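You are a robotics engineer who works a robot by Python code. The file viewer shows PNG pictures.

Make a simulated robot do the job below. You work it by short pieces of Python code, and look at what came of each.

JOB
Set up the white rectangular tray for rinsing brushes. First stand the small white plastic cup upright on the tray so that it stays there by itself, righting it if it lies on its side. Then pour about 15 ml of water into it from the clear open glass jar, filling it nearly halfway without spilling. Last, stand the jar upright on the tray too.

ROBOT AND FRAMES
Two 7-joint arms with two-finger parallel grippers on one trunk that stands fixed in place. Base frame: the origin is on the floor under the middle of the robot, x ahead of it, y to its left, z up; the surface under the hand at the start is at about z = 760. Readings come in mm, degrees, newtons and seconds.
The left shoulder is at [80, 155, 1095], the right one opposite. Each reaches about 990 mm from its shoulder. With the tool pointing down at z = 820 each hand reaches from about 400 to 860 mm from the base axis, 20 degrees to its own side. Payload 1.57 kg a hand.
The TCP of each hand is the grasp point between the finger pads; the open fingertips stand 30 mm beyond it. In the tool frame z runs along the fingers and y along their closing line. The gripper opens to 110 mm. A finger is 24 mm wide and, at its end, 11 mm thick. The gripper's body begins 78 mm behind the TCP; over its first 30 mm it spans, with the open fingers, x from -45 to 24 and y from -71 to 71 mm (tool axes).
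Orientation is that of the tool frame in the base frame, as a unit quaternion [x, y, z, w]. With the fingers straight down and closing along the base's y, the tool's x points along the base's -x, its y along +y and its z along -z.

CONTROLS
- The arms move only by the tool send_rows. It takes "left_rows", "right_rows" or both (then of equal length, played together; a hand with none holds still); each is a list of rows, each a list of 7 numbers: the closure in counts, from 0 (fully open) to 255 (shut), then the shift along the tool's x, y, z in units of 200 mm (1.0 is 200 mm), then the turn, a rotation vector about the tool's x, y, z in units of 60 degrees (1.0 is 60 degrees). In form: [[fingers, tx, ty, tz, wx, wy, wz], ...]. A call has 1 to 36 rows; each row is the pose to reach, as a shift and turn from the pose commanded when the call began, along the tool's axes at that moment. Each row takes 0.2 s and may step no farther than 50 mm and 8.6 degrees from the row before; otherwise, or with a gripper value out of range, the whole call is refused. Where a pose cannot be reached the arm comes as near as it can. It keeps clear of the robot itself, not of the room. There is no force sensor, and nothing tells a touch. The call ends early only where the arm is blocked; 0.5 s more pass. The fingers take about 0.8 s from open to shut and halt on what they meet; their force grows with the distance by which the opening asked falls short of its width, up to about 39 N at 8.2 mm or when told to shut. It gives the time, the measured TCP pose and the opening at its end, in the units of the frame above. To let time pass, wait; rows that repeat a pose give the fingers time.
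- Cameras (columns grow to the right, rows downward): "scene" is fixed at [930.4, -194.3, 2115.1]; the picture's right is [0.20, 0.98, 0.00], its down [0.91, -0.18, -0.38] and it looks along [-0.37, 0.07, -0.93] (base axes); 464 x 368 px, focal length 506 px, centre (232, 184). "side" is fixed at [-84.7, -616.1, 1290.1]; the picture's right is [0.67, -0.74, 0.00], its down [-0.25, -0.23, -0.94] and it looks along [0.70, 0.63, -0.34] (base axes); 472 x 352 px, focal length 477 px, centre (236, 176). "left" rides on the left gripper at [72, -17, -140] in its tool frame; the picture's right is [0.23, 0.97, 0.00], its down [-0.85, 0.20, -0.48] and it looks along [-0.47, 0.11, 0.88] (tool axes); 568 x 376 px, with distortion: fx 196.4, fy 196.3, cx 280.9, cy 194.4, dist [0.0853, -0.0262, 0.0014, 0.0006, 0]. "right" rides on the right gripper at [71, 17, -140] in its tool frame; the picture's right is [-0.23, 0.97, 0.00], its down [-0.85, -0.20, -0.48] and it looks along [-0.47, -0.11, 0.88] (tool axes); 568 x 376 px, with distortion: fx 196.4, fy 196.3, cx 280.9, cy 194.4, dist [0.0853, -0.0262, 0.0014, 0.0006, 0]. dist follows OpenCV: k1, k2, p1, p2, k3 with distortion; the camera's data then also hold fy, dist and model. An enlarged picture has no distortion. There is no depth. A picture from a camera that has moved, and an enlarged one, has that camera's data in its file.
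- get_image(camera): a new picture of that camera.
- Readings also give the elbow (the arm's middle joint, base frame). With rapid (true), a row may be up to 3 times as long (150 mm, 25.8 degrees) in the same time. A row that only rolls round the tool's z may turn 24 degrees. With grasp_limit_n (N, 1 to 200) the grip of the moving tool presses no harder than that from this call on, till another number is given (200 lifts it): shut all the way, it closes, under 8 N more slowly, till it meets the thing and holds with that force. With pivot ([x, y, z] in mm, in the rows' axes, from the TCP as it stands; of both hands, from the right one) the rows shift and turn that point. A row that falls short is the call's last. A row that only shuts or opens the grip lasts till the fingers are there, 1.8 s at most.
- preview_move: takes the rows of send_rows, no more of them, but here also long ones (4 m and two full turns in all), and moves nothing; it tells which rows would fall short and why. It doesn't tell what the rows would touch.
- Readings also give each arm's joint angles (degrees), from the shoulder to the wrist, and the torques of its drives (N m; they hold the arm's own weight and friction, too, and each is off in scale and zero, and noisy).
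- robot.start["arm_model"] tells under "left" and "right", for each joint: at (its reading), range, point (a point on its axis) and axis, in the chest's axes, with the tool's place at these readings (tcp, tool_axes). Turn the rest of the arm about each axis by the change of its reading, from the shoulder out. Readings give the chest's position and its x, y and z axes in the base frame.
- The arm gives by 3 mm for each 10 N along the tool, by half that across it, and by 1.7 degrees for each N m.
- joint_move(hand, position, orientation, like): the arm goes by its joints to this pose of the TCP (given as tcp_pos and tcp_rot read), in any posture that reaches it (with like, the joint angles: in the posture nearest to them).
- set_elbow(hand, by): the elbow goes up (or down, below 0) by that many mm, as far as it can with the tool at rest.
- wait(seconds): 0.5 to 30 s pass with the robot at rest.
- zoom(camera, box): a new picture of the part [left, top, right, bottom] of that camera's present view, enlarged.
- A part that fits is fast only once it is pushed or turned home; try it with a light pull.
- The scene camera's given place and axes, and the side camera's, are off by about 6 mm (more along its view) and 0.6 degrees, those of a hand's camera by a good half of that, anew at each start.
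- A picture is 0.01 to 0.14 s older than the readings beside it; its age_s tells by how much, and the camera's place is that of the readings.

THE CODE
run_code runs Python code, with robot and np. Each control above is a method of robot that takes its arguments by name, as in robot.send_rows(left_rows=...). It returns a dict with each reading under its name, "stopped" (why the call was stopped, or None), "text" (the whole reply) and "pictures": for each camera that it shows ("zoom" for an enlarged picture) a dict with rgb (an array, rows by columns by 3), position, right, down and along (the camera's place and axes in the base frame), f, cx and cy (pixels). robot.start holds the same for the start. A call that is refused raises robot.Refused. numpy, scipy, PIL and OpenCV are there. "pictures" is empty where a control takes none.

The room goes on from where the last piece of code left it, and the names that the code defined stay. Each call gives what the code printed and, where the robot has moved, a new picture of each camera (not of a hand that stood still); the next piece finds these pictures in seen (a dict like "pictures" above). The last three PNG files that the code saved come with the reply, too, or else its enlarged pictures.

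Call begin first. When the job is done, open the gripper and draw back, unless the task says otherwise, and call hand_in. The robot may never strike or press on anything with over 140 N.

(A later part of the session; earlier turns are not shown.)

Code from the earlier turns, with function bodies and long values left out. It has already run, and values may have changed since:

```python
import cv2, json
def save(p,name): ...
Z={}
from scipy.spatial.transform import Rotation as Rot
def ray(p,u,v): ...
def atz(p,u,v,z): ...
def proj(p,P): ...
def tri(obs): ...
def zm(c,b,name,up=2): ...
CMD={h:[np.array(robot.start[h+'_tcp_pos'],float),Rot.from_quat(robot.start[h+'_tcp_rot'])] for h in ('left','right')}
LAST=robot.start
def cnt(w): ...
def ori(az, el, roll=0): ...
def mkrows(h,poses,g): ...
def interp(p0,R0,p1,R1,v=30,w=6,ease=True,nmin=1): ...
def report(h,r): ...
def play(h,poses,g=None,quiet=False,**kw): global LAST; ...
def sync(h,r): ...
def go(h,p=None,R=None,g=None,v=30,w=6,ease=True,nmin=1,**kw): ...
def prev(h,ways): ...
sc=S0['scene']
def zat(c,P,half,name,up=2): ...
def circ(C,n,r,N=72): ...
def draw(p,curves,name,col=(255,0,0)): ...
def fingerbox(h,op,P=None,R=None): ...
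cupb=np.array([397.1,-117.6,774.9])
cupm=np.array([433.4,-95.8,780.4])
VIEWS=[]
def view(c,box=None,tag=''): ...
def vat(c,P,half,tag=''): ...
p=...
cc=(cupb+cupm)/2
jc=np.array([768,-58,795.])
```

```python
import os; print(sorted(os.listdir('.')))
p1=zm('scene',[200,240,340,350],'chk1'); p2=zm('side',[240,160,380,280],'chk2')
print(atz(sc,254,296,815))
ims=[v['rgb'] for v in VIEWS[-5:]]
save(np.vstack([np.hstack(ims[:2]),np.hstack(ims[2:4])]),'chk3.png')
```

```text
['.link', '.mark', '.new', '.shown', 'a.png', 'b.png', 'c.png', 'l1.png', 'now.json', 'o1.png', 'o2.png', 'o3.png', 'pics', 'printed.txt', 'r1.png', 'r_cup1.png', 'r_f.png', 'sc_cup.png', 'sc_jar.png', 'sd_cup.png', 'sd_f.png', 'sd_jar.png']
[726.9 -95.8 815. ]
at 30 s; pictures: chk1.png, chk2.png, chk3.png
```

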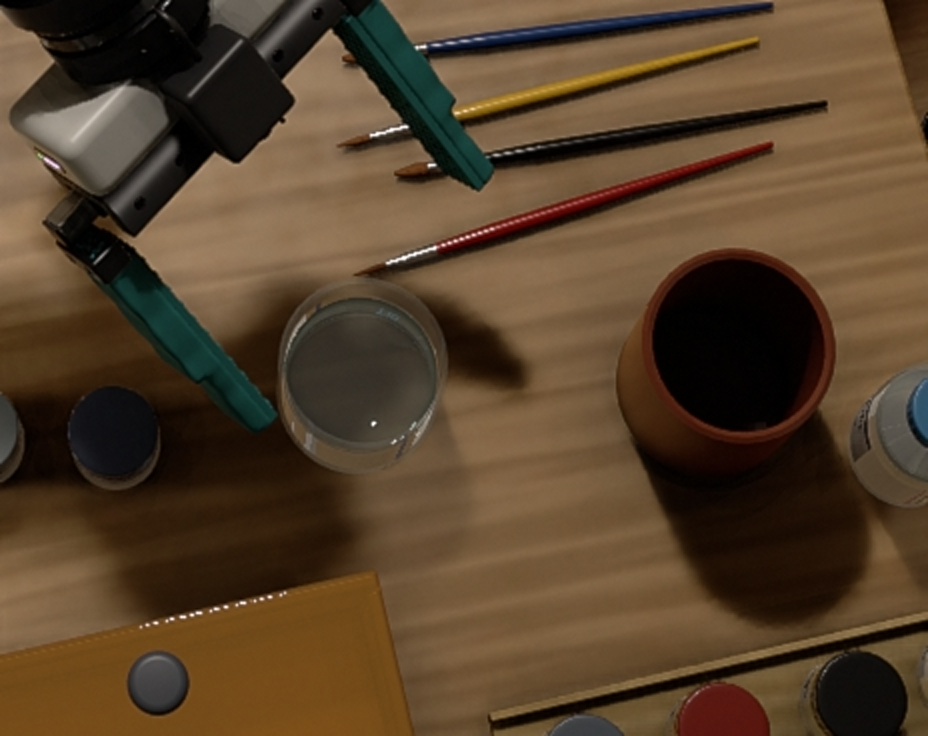

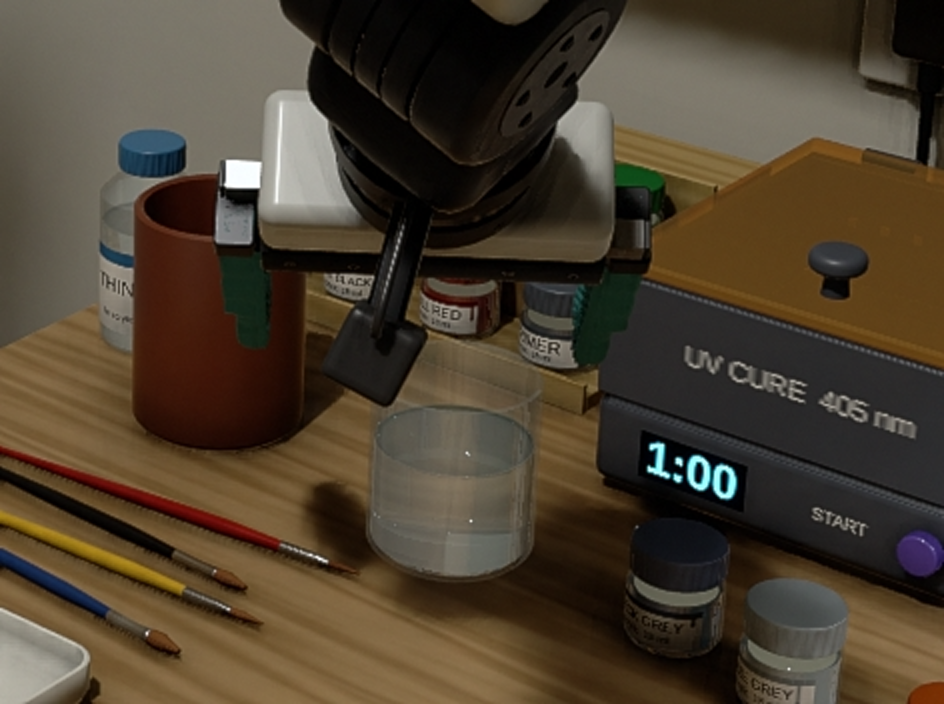

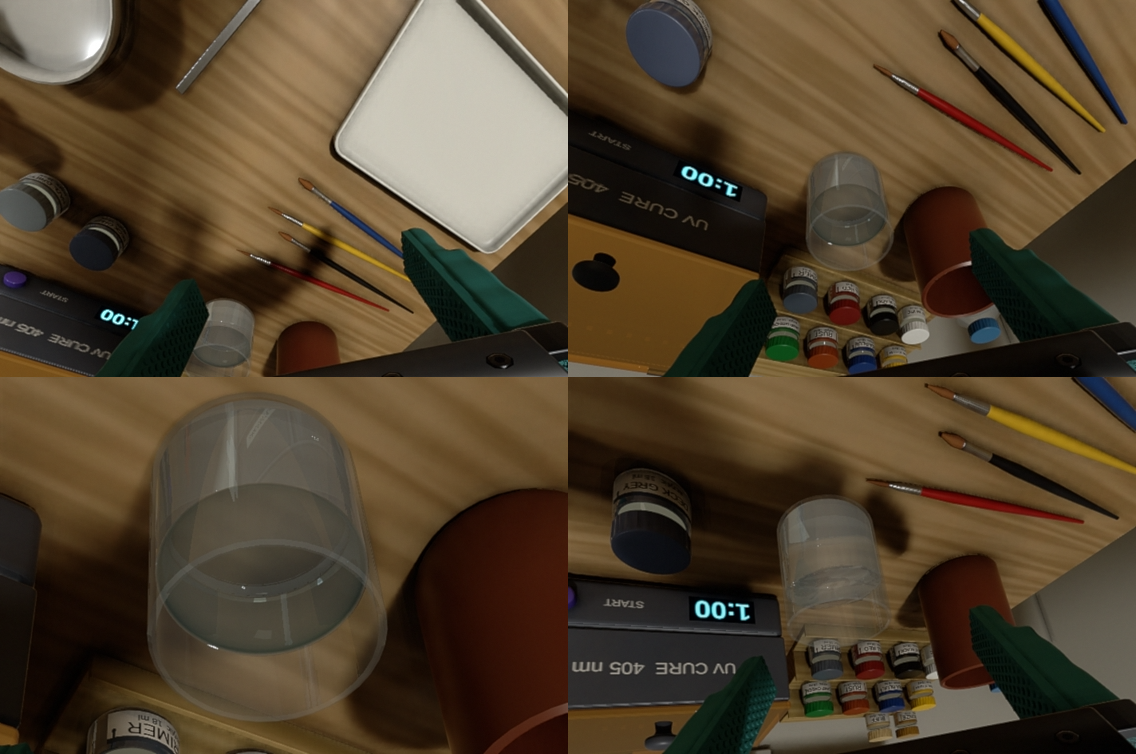

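```python
vat('right',[728,-96,795],70,'jar2'); 
go('right',[670,-120,940],ori(35,60)); vat('right',[728,-96,795],60,'jar2')
go('right',[520,-90,950],ori(31,90))
p=view('scene',[215,270,292,331],'jar2'); p=view('side',[268,210,346,268],'jar2')
def ortho(p,x0,x1,y0,y1,z=760,res=0.5):
    xs=np.arange(x0,x1,res);ys=np.arange(y0,y1,res)
    Y,X=np.meshgrid(ys,xs); P=np.stack([X,Y,np.full_like(X,z,dtype=float)],-1).reshape(-1,3)
    uv=(proj(p,P)-0.5).reshape(X.shape+(2,)).astype(np.float32)
    return cv2.remap(p['rgb'],uv[...,0],uv[...,1],cv2.INTER_CUBIC)
tabs=[v for v in VIEWS if v['tag']=='tab']
ims=[ortho(v,330,760,-330,150,res=1.3) for v in tabs]
print(len(ims))
while len(ims)%3: ims.append(np.zeros_like(ims[0]))
save(np.vstack([np.hstack(ims[i:i+3]) for i in range(0,len(ims),3)]),'orth.png')
```

```text
right t 30.9 pos [ 669.6 -119.7  938. ] err [-0.4  0.3 -2. ] rot err [ 0.1 -0.1 -0. ] open 110.0 stopped None 
   q [19.6, 34.1, 21.6, 109.4, -7.5, 14.3, -34.1] elbow [320.5, -275.8, 1383.7]
right t 33.0 pos [519.8 -90.4 949.3] err [-0.2 -0.4 -0.7] rot err [-0.1 -0.1 -0.1] open 110.0 stopped None 
   q [-8.2, 24.9, 2.8, 117.5, -16.1, 40.2, -7.6] elbow [279.6, -180.7, 1435.0]
9
at 33 s; pictures: scene, right, side, orth.png
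```

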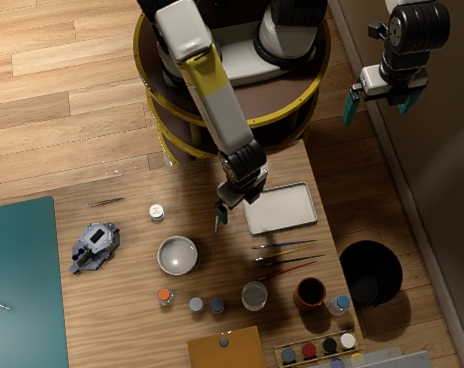

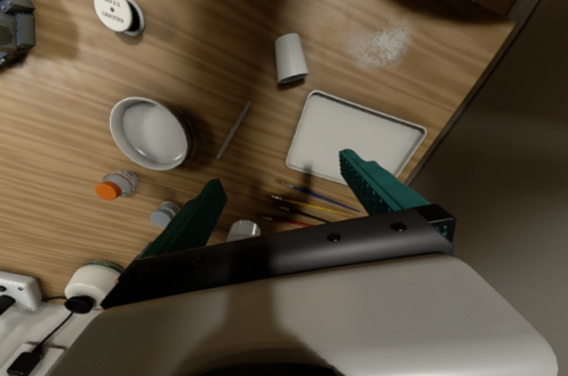

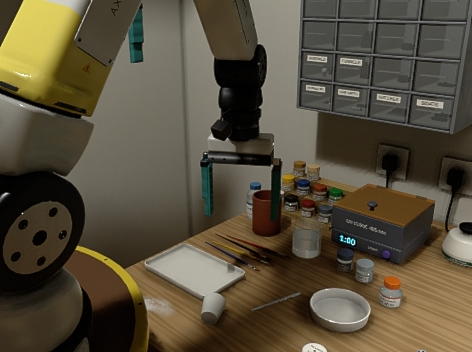

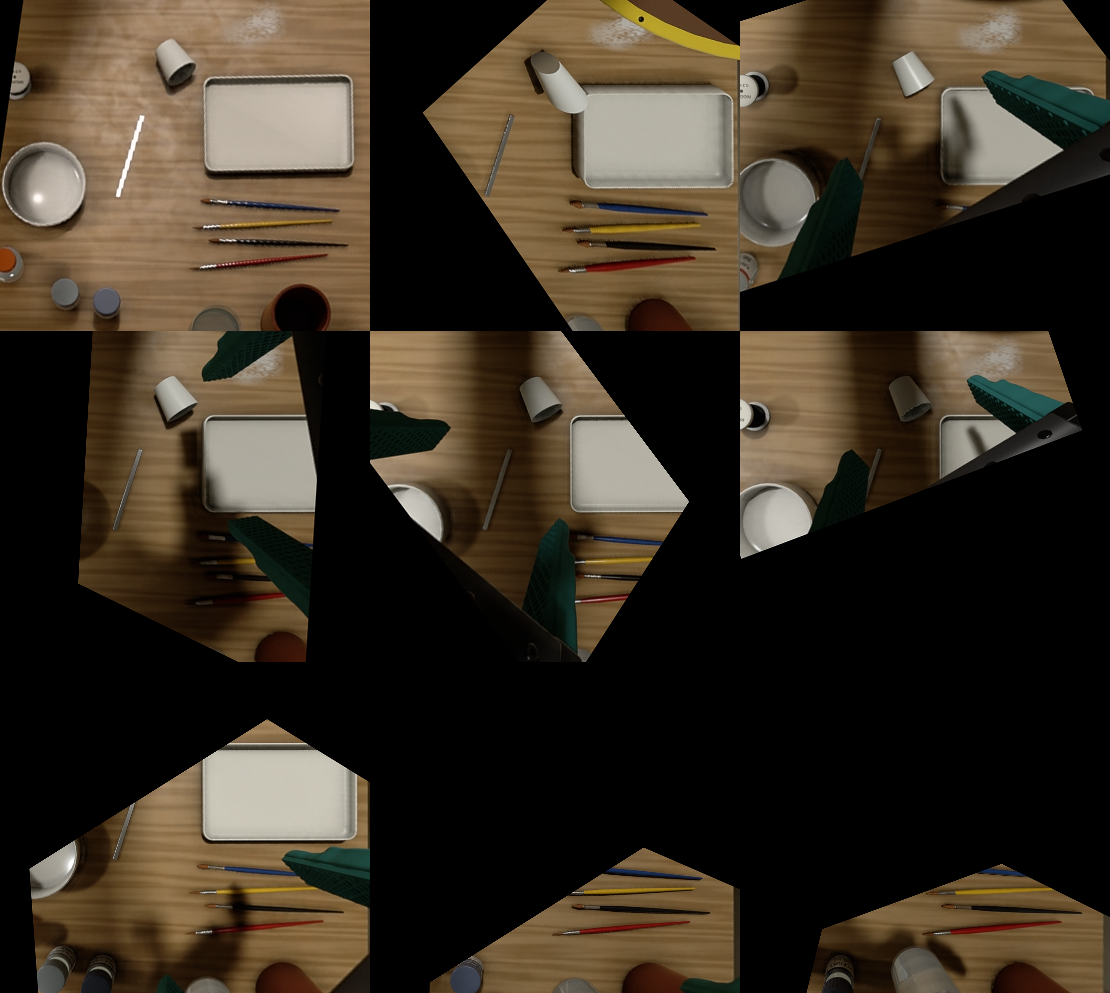

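```python
from scipy.optimize import least_squares
view('right',[120,5,440,217],'tab')
view('scene',[195,160,300,243],'tab'); view('scene',[200,215,325,314],'tab'); view('side',[130,260,260,350],'tab'); view('side',[190,225,310,315],'tab')
CAL={c:np.zeros(6) for c in ('scene','side','left','right')}
def cal(p,x=None,cam=None):
    if x is None: x=CAL[cam or p['cam']]
    M=np.array([p['right'],p['down'],p['along']],float).T
    U,_,Vt=np.linalg.svd(M);M=U@Vt
    q=dict(p); q['position']=np.array(p['position'])+M@x[:3]; M2=M@Rot.from_rotvec(np.radians(x[3:])).as_matrix()
    q['right'],q['down'],q['along']=M2.T; return q
FE={'r0':[480.8,-145.4,760.8],'r1':[584.4,-178,760.8],'b0':[593,-62,762.5],'y0':[625.9,-74,762.5],'k0':[645,-52,762.5],'d0':[680,-78,762.5],'b1':[606,104,762],'y1':[618,96,762],'k1':[650,115,762],'d1':[662,88,762],'sm':[362,-2,760],'sm2':[350,18,760]}
def feat(im):
    g=cv2.cvtColor(im,cv2.COLOR_RGB2LAB).astype(np.float32); g=cv2.GaussianBlur(g,(0,0),1.2)
    return g-cv2.GaussianBlur(g,(0,0),12)
def matchall(views,refs,H=16,S=9,res=0.4):
    obs=[]
    for k,P in FE.items():
        rp=cal(views[refs[k]]); T=feat(ortho(rp,P[0]-H-S,P[0]+H+S,P[1]-H-S,P[1]+H+S,P[2],res)); n=int(round(S/res)); T=T[n:-n,n:-n]
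        for i,v in enumerate(views):
            q=cal(v); uv=proj(q,np.array(P)); h,w=v['rgb'].shape[:2]
            if not(8<uv[0]<w-8 and 8<uv[1]<h-8) or (np.array(P)-q['position'])@q['along']<0: continue
            I=ortho(q,P[0]-H-S,P[0]+H+S,P[1]-H-S,P[1]+H+S,P[2],res)
            if (I.sum(2)==0).mean()>0.08: continue
            m=cv2.matchTemplate(feat(I),T,cv2.TM_CCOEFF_NORMED); _,s,_,l=cv2.minMaxLoc(m)
            if s>0.62 and 0<l[0]<m.shape[1]-1 and 0<l[1]<m.shape[0]-1:
                Q=np.array(P)+[(l[1]-n)*res,(l[0]-n)*res,0]; obs.append((k,i,proj(q,Q),s,Q-P))
    return obs
tabs=[v for v in VIEWS if v['tag']=='tab' or (v['tag']=='cup' and v['cam']=='left')]
for i,v in enumerate(tabs): print(i,v['cam'],v['position'])
refs={k:7 for k in FE}; refs.update(r0=4,r1=4,sm=10,sm2=10,b0=7,y0=8,k0=8,d0=8,b1=1,y1=8,k1=8,d1=8)
obs=matchall(tabs,refs)
for k in FE: print(k,[(i,round(s,2),list(np.round(d[:2],1).tolist())) for kk,i,uv,s,d in obs if kk==k])
```

```text
0 scene [ 930.4 -194.3 2115.1]
1 side [ -84.7 -616.1 1290.1]
2 left [ 433.1   72.2 1354.3]
3 right [ 371.  -132.2 1069.7]
4 right [ 474.7 -151.9 1039.3]
5 right [ 457.2  -70.1 1039.2]
6 right [ 467.2  -60.3 1035.8]
7 right [ 520.2 -133.1 1054.6]
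8 right [ 629.1 -162.3 1019.5]
9 right [ 556.3 -182.5  926.5]
10 right [ 449.  -111.9 1089.5]
11 scene [ 930.4 -194.3 2115.1]
12 scene [ 930.4 -194.3 2115.1]
13 side [ -84.7 -616.1 1290.1]
14 side [ -84.7 -616.1 1290.1]
r0 [(0, 0.77, [-3.6, 2.4]), (3, 0.78, [-0.8, -2.4]), (4, 1.0, [0.0, 0.0]), (5, 0.77, [0.0, -0.8]), (6, 0.79, [-0.8, -0.8]), (10, 0.89, [-0.8, -1.6]), (11, 0.73, [-2.8, 2.4])]
r1 [(4, 1.0, [0.0, 0.0]), (5, 0.65, [-0.4, 1.2]), (7, 0.92, [-0.8, 0.0]), (10, 0.74, [-0.4, -0.4]), (12, 0.75, [-1.6, 4.4])]
b0 [(7, 1.0, [0.0, 0.0]), (10, 0.87, [0.4, -1.2])]
y0 []
k0 [(8, 1.0, [0.0, 0.0])]
d0 [(0, 0.73, [-4.0, 8.0]), (7, 0.65, [-1.2, 3.6]), (8, 1.0, [0.0, 0.0])]
b1 [(0, 0.63, [-0.8, 5.2]), (1, 1.0, [0.0, 0.0]), (14, 0.96, [0.0, 0.0])]
y1 []
k1 [(1, 0.83, [-5.2, 6.4]), (8, 1.0, [0.0, 0.0]), (14, 0.81, [-5.2, 6.4])]
d1 [(1, 0.93, [-5.6, 6.4]), (7, 0.93, [-2.4, 4.4]), (8, 1.0, [0.0, 0.0]), (9, 0.96, [-1.6, 0.4]), (14, 0.9, [-5.6, 6.8])]
sm [(0, 0.93, [-6.0, 3.6]), (1, 0.62, [-3.6, 2.0]), (2, 0.86, [2.0, -4.8]), (3, 0.98, [1.2, -0.4]), (6, 0.98, [0.4, 0.4]), (10, 1.0, [0.0, 0.0])]
sm2 [(0, 0.77, [-6.4, 3.6]), (3, 0.98, [1.2, -0.4]), (6, 0.98, [0.4, 0.4]), (10, 1.0, [0.0, 0.0])]
at 33 s; pictures: 058_zoom.png, 059_zoom.png, 060_zoom.png
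```

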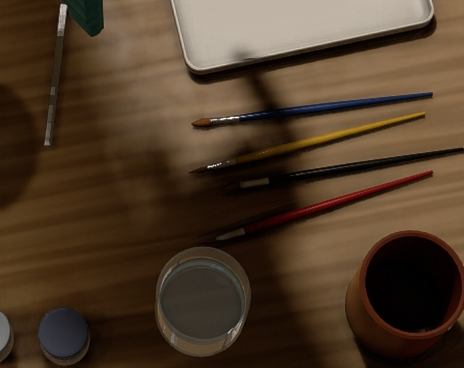

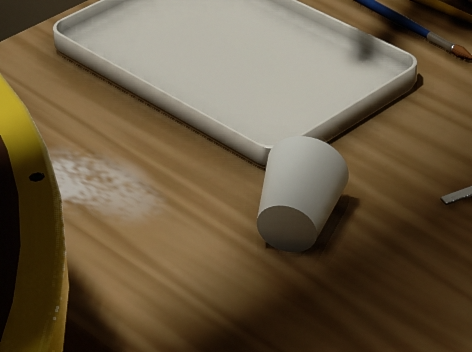

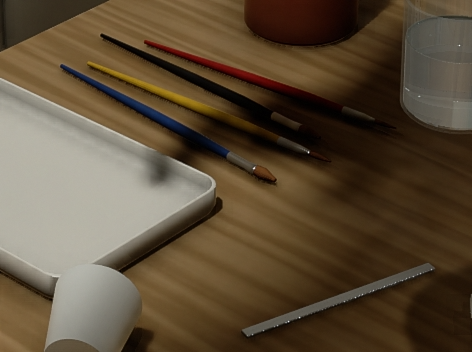

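```python
from scipy.ndimage import map_coordinates
cams=['scene','side','left','right']
man=[('m_r0',14,(246,332)),('m_r1',14,(433,267)),('m_r0',1,(342,277)),('m_r1',1,(463,235)),('m_r0',0,(120,128.5)),('m_r1',0,(112,201.5)),('m_r1',12,(48,145)),('m_r0',2,(151,391)),('m_r1',2,(52,680)),
 ('m_be',14,(60,66)),('m_ye',14,(87,63.5)),('m_ke',14,(100,35)),('m_de',14,(144,42)),('m_be',12,(433,94.5)),('m_ye',12,(425,115)),('m_ke',12,(463,150)),('m_de',12,(433,173)),
 ('m_de',7,(389,311)),('m_ke',7,(413,313)),('m_de',8,(1052-568,169)),('m_ke',8,(1081-568,174)),('m_ye',8,(1104-568,132)),('m_be',8,(1126-568,124)),('m_de',9,(516,145)),('m_ke',9,(551,141)),('m_r1',7,(180,91))]
rf=dict(Z['r_f']);rf['cam']='right';tabs2=tabs+[rf]; man+=[('m_r0',15,(390,242))]
rr=dict(Z['r1']);rr['cam']='right';tabs2+=[rr]; man+=[('m_r0',16,(232,460)),('m_r1',16,(182,732)),('m_be',16,(891,631)),('m_ye',16,(864,668)),('m_ke',16,(907,729))]
PO=[(k,tabs[i],uv) for k,i,uv,s,d in obs if sum(o[0]==k for o in obs)>=3]+[(k,tabs2[i],np.array(uv,float)) for k,i,uv in man]
keys=sorted({k for k,_,_ in PO})
P0={k:np.mean([atz(v,*uv,761) for kk,v,uv in PO if kk==k],0) for k in keys}
def chroma(p):
    im=cv2.GaussianBlur(p['rgb'].astype(np.float32),(0,0),1.0); return (im[...,2]+2)/(im[...,0]+6)
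def cupsil(q,cp,N=90):
    B=cp[:3];az,el=np.radians(cp[3:5]);a=np.array([np.cos(az)*np.cos(el),np.sin(az)*np.cos(el),np.sin(el)])
    pts=np.vstack([circ(B,a,cp[6],N),circ(B+a*cp[5],a,cp[7],N)]); return proj(q,pts)
def support(uv,ns): return (uv@ns.T).max(0)
def cupedges(v,cp,rng):
    q=cal(v);uv=cupsil(q,cp);hull=cv2.convexHull(uv.astype(np.float32))[:,0].astype(float)
    C=chroma(v); L=cv2.GaussianBlur(v['rgb'].astype(np.float32).mean(2),(0,0),1.0); cen=hull.mean(0); out=[]
    mm=q['f']/np.linalg.norm(cp[:3]-q['position'])
    seg=np.roll(hull,-1,0)-hull; ln=np.linalg.norm(seg,axis=1); cs=np.r_[0,np.cumsum(ln)]
    for s in np.linspace(0,cs[-1],60,endpoint=False):
        i=np.searchsorted(cs,s,'right')-1; pt=hull[i]+seg[i]*(s-cs[i])/ln[i]; n=np.array([seg[i][1],-seg[i][0]])/ln[i]
        if n@(pt-cen)<0:n=-n
        t=np.arange(-rng*mm,rng*mm,0.25); xy=pt+np.outer(t,n)-0.5
        c=map_coordinates(C,[xy[:,1],xy[:,0]],order=1); l=np.log(map_coordinates(L,[xy[:,1],xy[:,0]],order=1)+10)
        g=-np.gradient(c)*4*mm; gl=-np.gradient(l)*4*mm; j=np.argmax(g+0.3*gl)
        if g[j]>0.1:
            w=int(2*4); lo=max(j-w,0); l2=map_coordinates(L,[xy[:,1],xy[:,0]],order=1); j2=lo+np.argmax(-np.gradient(l2)[lo:j+w])
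            out.append((pt+t[j2]*n,n))
    return np.array([o[0] for o in out]),np.array([o[1] for o in out]),mm
cups=[v for v in VIEWS if v['tag']=='cup']
cp=np.array([397.1,-117.6,774.9,31,7.4,43,14.5,19.5])
sig={'scene':[5,5,8,.5,.5,.5],'side':[5,5,8,.5,.5,.5],'left':[2.5,2.5,3,.3,.3,.3],'right':[2.5,2.5,3,.3,.3,.3]}
def solve(E):
    def res(x):
        r=[];C={c:x[6*i:6*i+6] for i,c in enumerate(cams)}; c_=x[24:32]; zt=x[32]; Pp=x[33:].reshape(-1,3)
        for c in cams: r+=list(C[c]/sig[c])
        for k,v,uv in PO:
            q=cal(v,C[v['cam']]);P=Pp[keys.index(k)]; r+=list((proj(q,P)-uv)*np.linalg.norm(P-q['position'])/q['f']/0.7)
        for k,P in zip(keys,Pp): r.append((P[2]-zt-(0 if k.startswith('sm') else 0.8 if 'r' in k else 1.8))/0.7)
        for v,(pts,ns,mm) in E:
            q=cal(v,C[v['cam']]); r+=list((support(cupsil(q,c_),ns)-(pts*ns).sum(1))/mm/1.0)
        r.append((c_[2]-c_[6]*np.cos(np.radians(c_[4]))-zt)/0.3); r.append((np.degrees(np.arctan((c_[7]-c_[6])/c_[5]))-c_[4])/0.2)
        return np.array(r)
    x0=np.r_[np.concatenate([CAL[c] for c in cams]),cp,760,np.concatenate([P0[k] for k in keys])]
    s=least_squares(res,x0,loss='soft_l1'); return s
s=solve([])
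for i,c in enumerate(cams): CAL[c]=s.x[6*i:6*i+6]
cp[:3]+=[2,-3,0]
for rng in (5,3,1.5,1):
    E=[(v,cupedges(v,cp,rng)) for v in cups]; s=solve(E); cp=s.x[24:32].copy()
    for i,c in enumerate(cams): CAL[c]=s.x[6*i:6*i+6]
np.set_printoptions(precision=2,suppress=True)
print(CAL,cp,s.x[32],np.sqrt(np.mean(s.fun**2)))
ims=[]
for v,(pts,ns,mm) in E:
    im=v['rgb'].copy(); uv=cupsil(cal(v),cp)
    for half in (uv[:91],uv[91:]): cv2.polylines(im,[np.round((half-0.5)*16).astype(np.int32)],False,(255,0,0),1,cv2.LINE_AA,4)
    c=uv.mean(0);w=np.ptp(uv,axis=0).max()*0.65
    ims.append(cv2.resize(cv2.getRectSubPix(im,(int(2*w),int(2*w)),tuple(c)),(300,300),interpolation=cv2.INTER_AREA))
save(np.vstack([np.hstack(ims[:4]),np.hstack(ims[4:8])]),'fit.png')
```

```text
{'scene': array([-0.53, -1.43,  7.02, -0.25, -0.02,  0.93]), 'side': array([ 3.46, -2.27,  2.29, -0.1 ,  0.11,  0.28]), 'left': array([ 1.08, -0.  ,  0.43,  0.01,  0.69, -0.13]), 'right': array([-0.56, -0.57, -0.63, -0.2 ,  0.13,  0.35])} [ 401.7  -118.46  774.24   29.8     9.     41.98   14.58   21.18] 759.7161276049454 0.6147687469983892
at 33 s; pictures: fit.png
```

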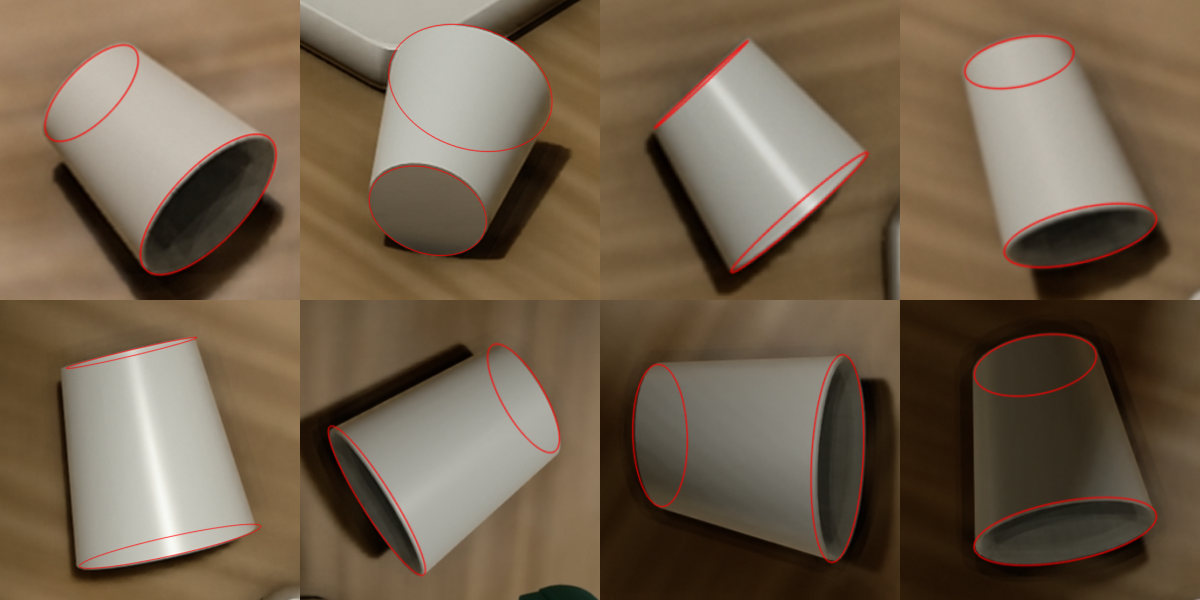

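```python
jars=[v for v in VIEWS if v['tag']=='jar']; print([(v['cam'],v['rgb'].shape) for v in jars])
def cdist(q,C,n,r,pts):
    uv=proj(q,circ(C,n,r,360)); out=[]
    a=uv[:-1];d=uv[1:]-a;cen=uv.mean(0)
    for p in np.array(pts,float):
        t=np.clip(((p-a)*d).sum(1)/(d*d).sum(1),0,1); f=a+d*t[:,None]; ds=np.linalg.norm(f-p,axis=1); i=ds.argmin()
        nn=np.array([d[i][1],-d[i][0]]);nn/=np.linalg.norm(nn); out.append((p-f[i])@nn*np.sign(nn@(f[i]-cen)))
    return np.array(out)*np.linalg.norm(np.array(C)-q['position'])/q['f']
UP=[0,0,1.]
JO=[(0,'rim',[(390,298),(552,445),(250,440),(500,338),(290,335)]),(0,'w',[(385,327),(537,470),(253,465),(400,612)]),
(1,'rim',[(304,213),(645,240),(465,155),(480,297)]),(1,'w',[(311,345),(625,362),(465,286),(475,419)]),(1,'b',[(460,627),(340,600),(580,605)]),
(2,'rim',[(266,161),(388,250),(262,344),(148,257)]),(2,'w',[(258,106),(365,195),(258,277),(157,190)]),(2,'b',[(250,15),(190,34),(320,38)])]
def r_(x):
    r=[]
    for i,k,pts in JO:
        q=cal(jars[i]); z,rad={'rim':(x[2],x[3]),'w':(x[4],x[5]),'b':(759.7,x[6])}[k]
        r+=list(cdist(q,[x[0],x[1],z],UP,rad,pts))
    return np.array(r)
s=least_squares(r_,[768,-60,829,30,805,28,30]); print(s.x,s.fun); JX=s.x
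j2=[v for v in VIEWS if v['tag']=='jar2']
def up(p,k=2):
    p=dict(p); p['rgb']=cv2.resize(p['rgb'],None,fx=k,fy=k,interpolation=cv2.INTER_CUBIC); p['f']*=k;p['cx']*=k;p['cy']*=k
    if 'fy' in p:p['fy']*=k
    return p
def jarc(x,y): return [circ([x,y,JX[2]],UP,JX[3]),circ([x,y,JX[4]],UP,JX[5]),circ([x,y,759.7],UP,JX[6])]
draw(up(cal(jars[2])),jarc(*JX[:2]),'j0')
draw(up(cal(j2[0])),jarc(730,-101),'j1'); draw(up(cal(j2[3])),jarc(730,-101),'j2')
```

```text
[('scene', (736, 928, 3)), ('side', (704, 944, 3)), ('right', (377, 568, 3)), ('right', (377, 568, 3))]
[769.19 -63.81 830.34  31.9  803.84  29.67  30.39] [-0.41 -0.17 -1.41 -0.02  0.41  0.17  1.32 -1.08 -0.9   0.91 -0.2   0.68
 -0.29  0.74 -0.31  0.1  -0.55 -1.08  0.09 -1.57  0.85 -0.94 -0.43  1.13
  0.65 -1.46 -0.22  1.21  0.38  1.47 -0.45]
at 33 s; pictures: j0.png, j1.png, j2.png
```

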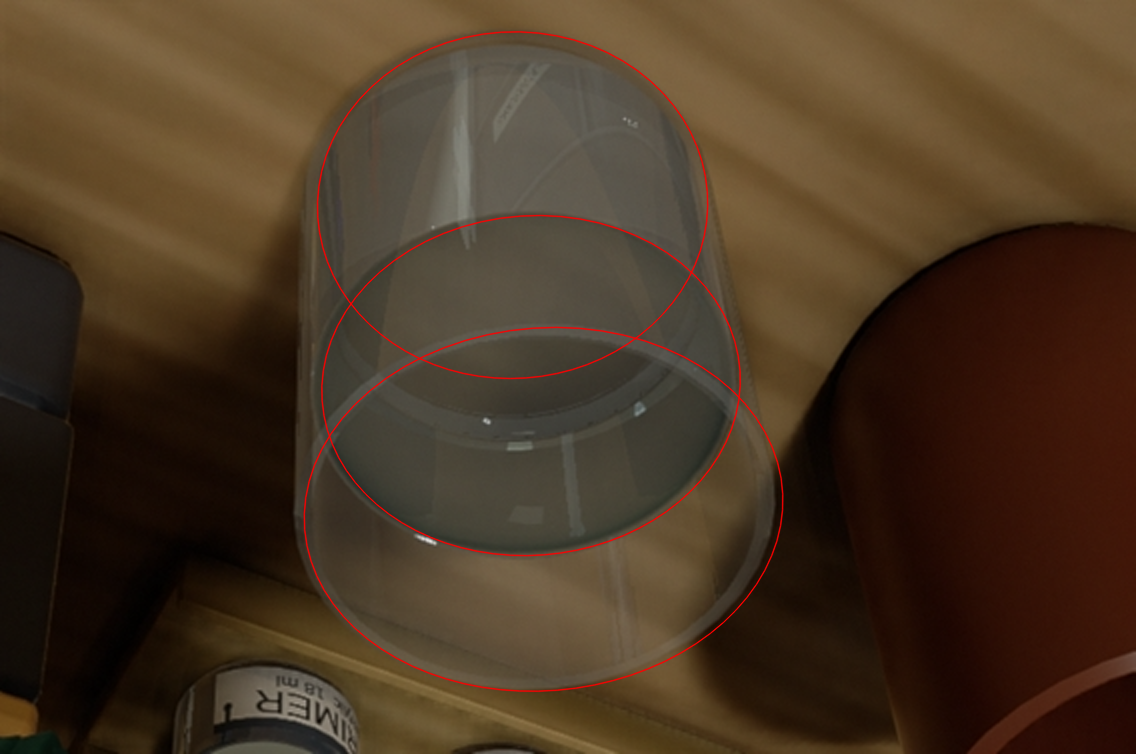

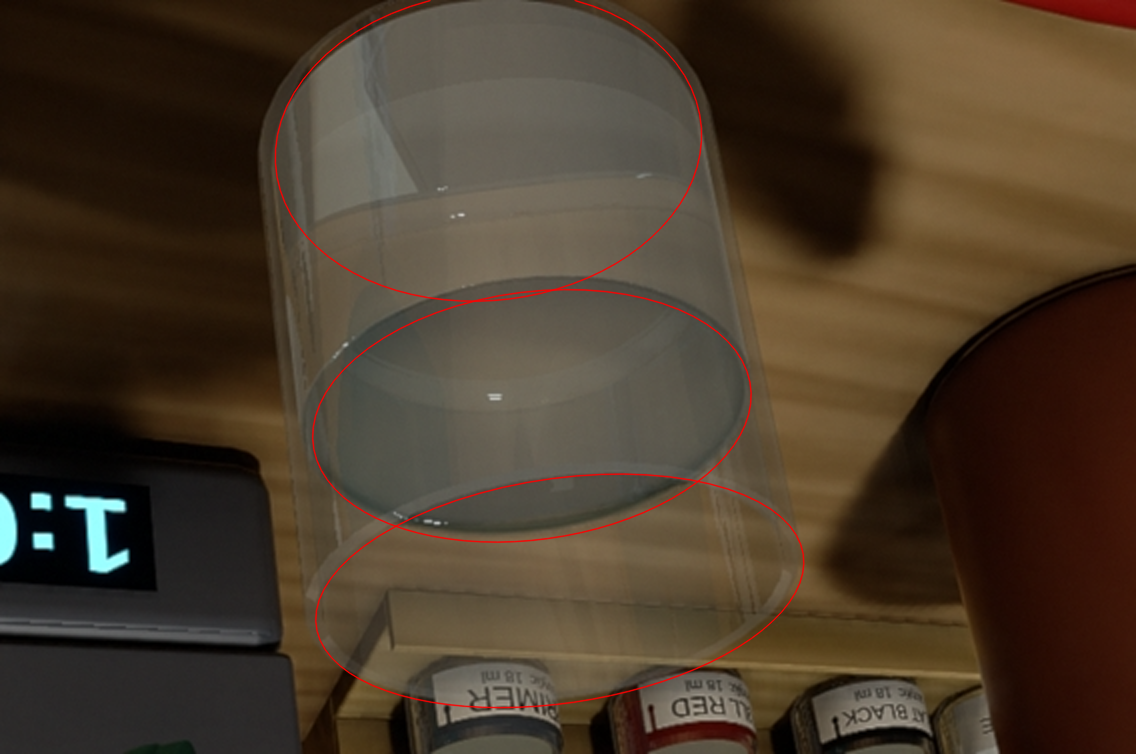

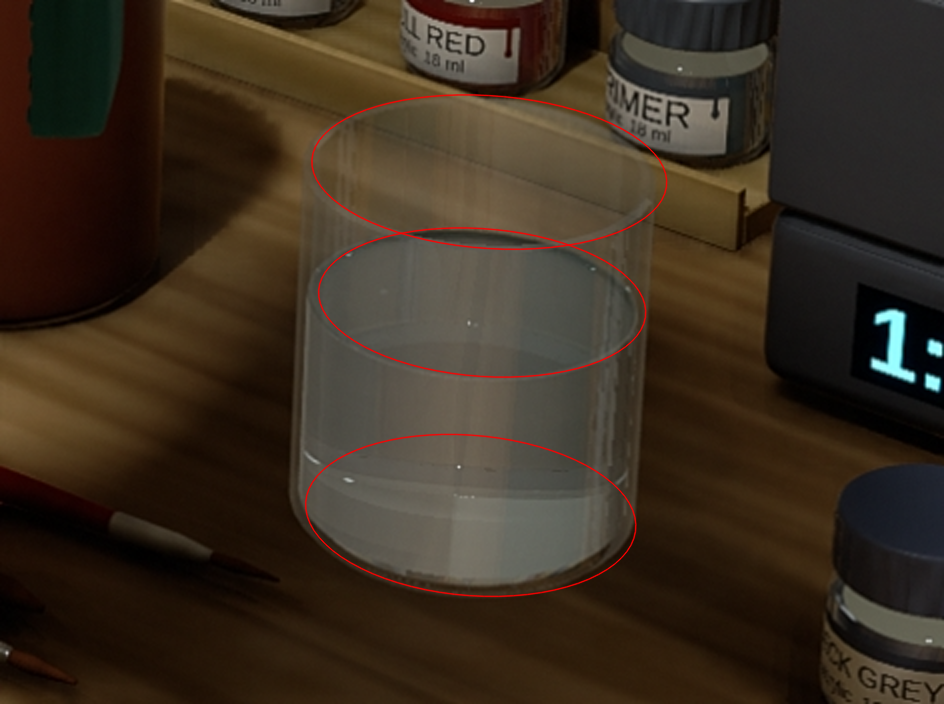

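```python
np.set_printoptions(precision=1,suppress=True)
def axis(az,el): az,el=np.radians([az,el]); return np.array([np.cos(az)*np.cos(el),np.sin(az)*np.cos(el),np.sin(el)])
ca=axis(cp[3],cp[4]); Rg=ori(cp[3],128); zt=Rg.apply([0,0,1])
G=cp[:3]+31*ca; Tg=G-zt*((794-G[2])/-zt[2]); print(G,Tg,zt)
go('right',Tg-zt*70+[0,0,10],Rg,g=cnt(62))
go('right',Tg-zt*45,Rg,v=15)
def cupc(B,a): return [circ(B,a,cp[6]),circ(B+a*cp[5],a,cp[7])]
p=vat('right',G,70,'x'); draw(up(cal(p)),cupc(cp[:3],ca)+fingerbox('right',LAST['right_opening']),'o1')
p=vat('side',G+[0,0,25],60,'x'); draw(up(cal(p)),cupc(cp[:3],ca)+fingerbox('right',LAST['right_opening']),'o2')
```

```text
[ 428.3 -103.2  779.1] [438.4 -97.5 794. ] [-0.5 -0.3 -0.8]
right t 35.5 pos [474.6 -74.5 860.1] err [-1.2  1.5  0.9] rot err [-0.1 -0.2  0. ] open 62.4 stopped None 
   q [-15.9, 51.5, -0.4, 97.9, -16.3, 71.7, -0.5] elbow [399.6, -101.3, 1319.5]
right t 36.6 pos [461.5 -82.5 828.3] err [-0.9  1.2 -1.2] rot err [-0.2 -0.1 -0.1] open 62.4 stopped None 
   q [-15.4, 53.8, -0.9, 100.5, -17.0, 66.9, 0.2] elbow [408.4, -98.8, 1307.7]
at 37 s; pictures: scene, right, side, o1.png, o2.png
```

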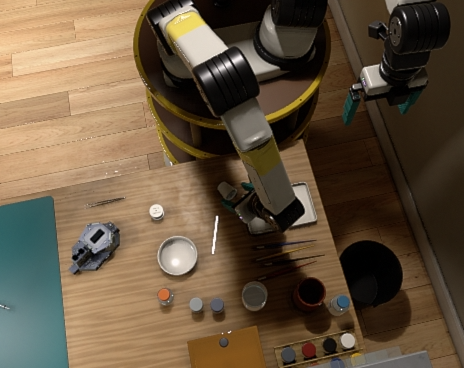

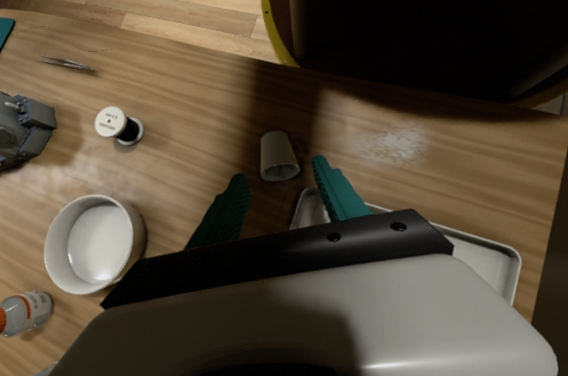

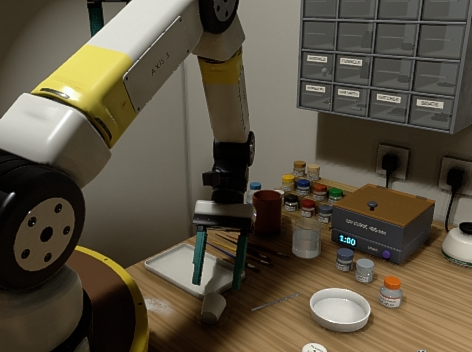

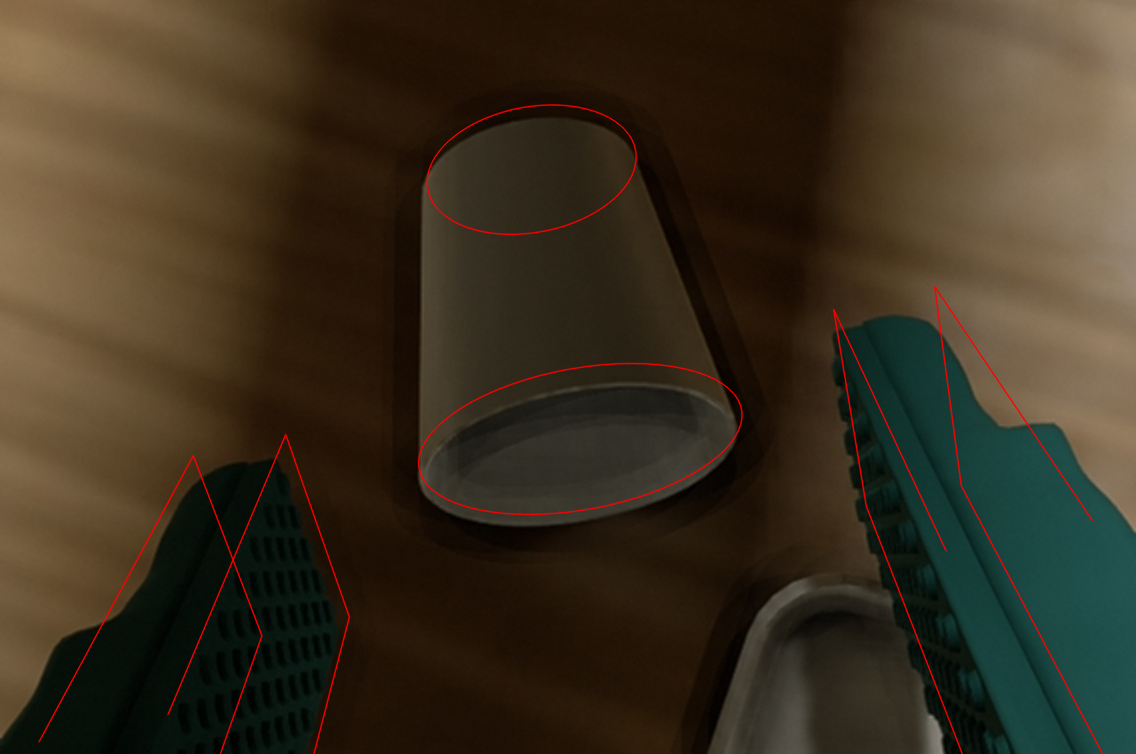

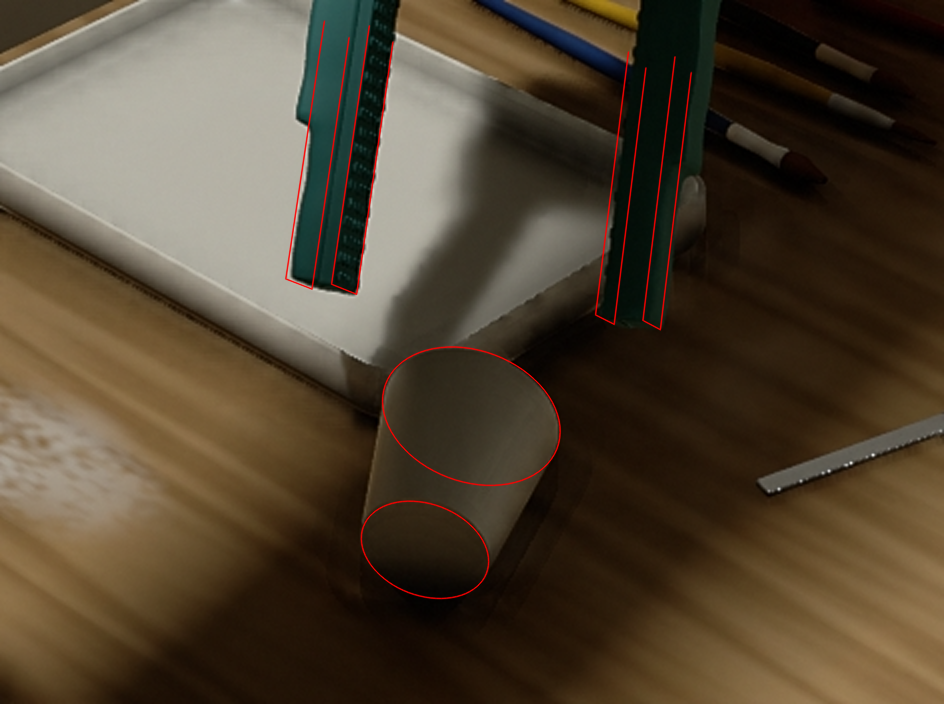

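```python
Tg2=Tg+[1.0,-0.9,1.0]
go('right',Tg2,Rg,g=cnt(54),v=10)
p=vat('side',G+[0,0,10],50,'x'); draw(up(cal(p)),cupc(cp[:3],ca)+fingerbox('right',LAST['right_opening']),'o2')
p=vat('right',G,70,'x'); draw(up(cal(p)),cupc(cp[:3],ca),'o1')
```

```text
right t 38.3 pos [438.9 -95.9 794.4] err [-0.5  2.5 -0.6] rot err [-0.2 -0.1 -0.1] open 54.3 stopped None 
   q [-14.6, 55.9, -1.8, 104.6, -18.2, 60.6, 1.1] elbow [415.8, -99.3, 1292.6]
at 38 s; pictures: scene, right, side, o2.png, o1.png
```

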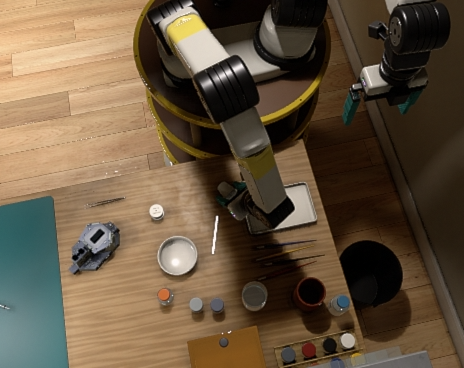

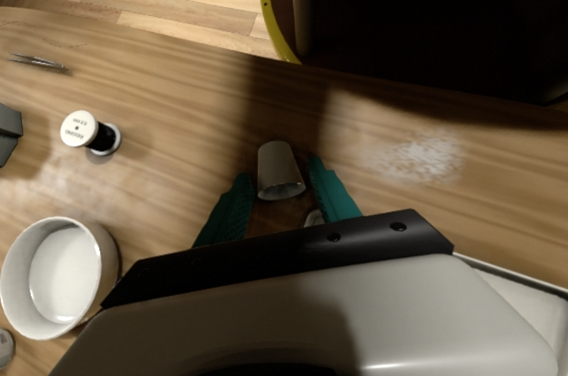

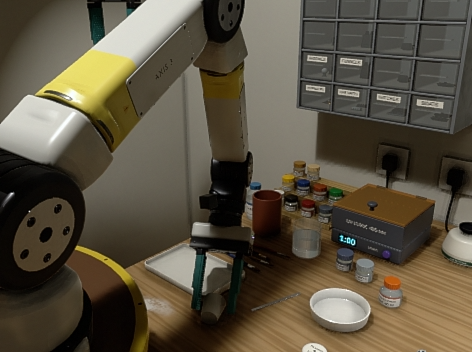

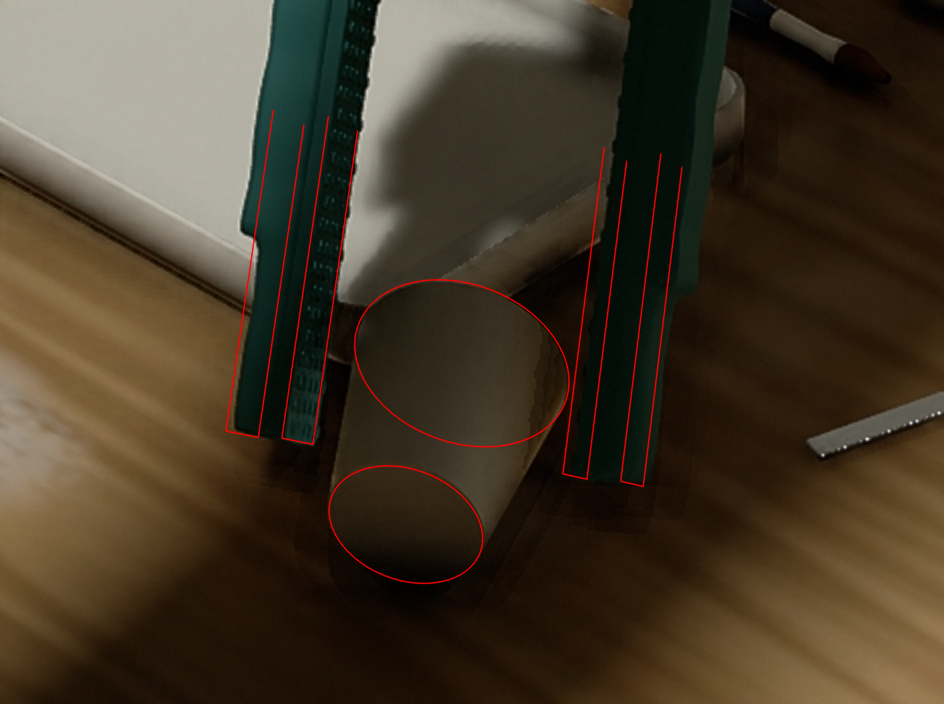

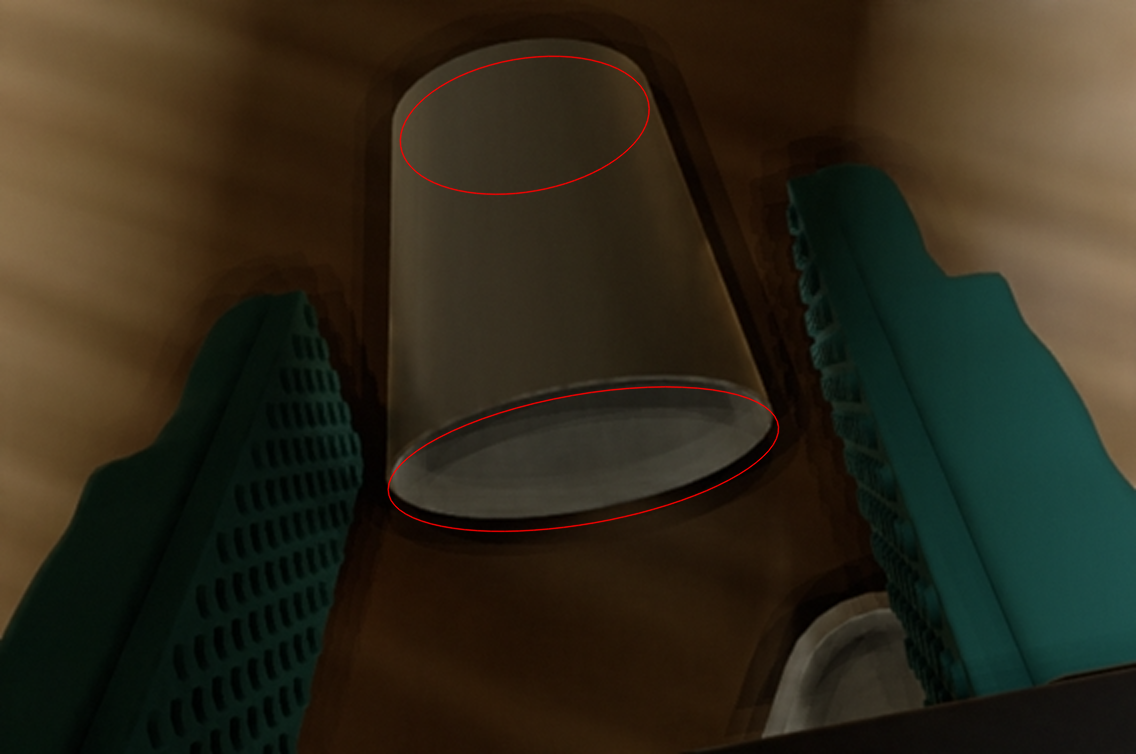

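```python
go('right',Tg2+[2.0,0.6,0],Rg,nmin=2)
r=go('right',g=255,grasp_limit_n=4)
r=robot.wait(seconds=0.6); print(r['right_opening'])
p=vat('right',G,70,'x'); save(up(p),'o1.png')
go('right',CMD['right'][0]+[0,0,45],v=10)
p=vat('right',G+[0,0,45],70,'x'); save(up(p),'o2.png')
p=vat('side',G+[0,0,45],50,'x'); save(up(p),'o3.png')
```

```text
right t 39.0 pos [440.1 -95.4 794.2] err [-1.3  2.4 -0.8] rot err [-0.2 -0.1 -0.1] open 54.3 stopped None 
   q [-14.6, 56.0, -1.8, 104.3, -18.2, 60.8, 1.0] elbow [415.8, -99.3, 1292.6]
right t 42.6 pos [440.2 -97.7 794.4] err [-1.2  0.1 -0.6] rot err [-0.  -0.1 -0. ] open 40.1 stopped None 
   q [-14.5, 55.9, -1.8, 104.4, -18.2, 60.7, 0.9] elbow [415.8, -99.3, 1292.6]
40.4
right t 45.0 pos [441.1 -97.9 839.1] err [-0.3 -0.1 -0.9] rot err [-0.  -0.1 -0. ] open 40.4 stopped None 
   q [-14.9, 50.3, -1.4, 105.9, -17.5, 64.8, 0.0] elbow [394.6, -109.0, 1326.7]
at 45 s; pictures: scene, right, side, o1.png, o2.png, o3.png
```

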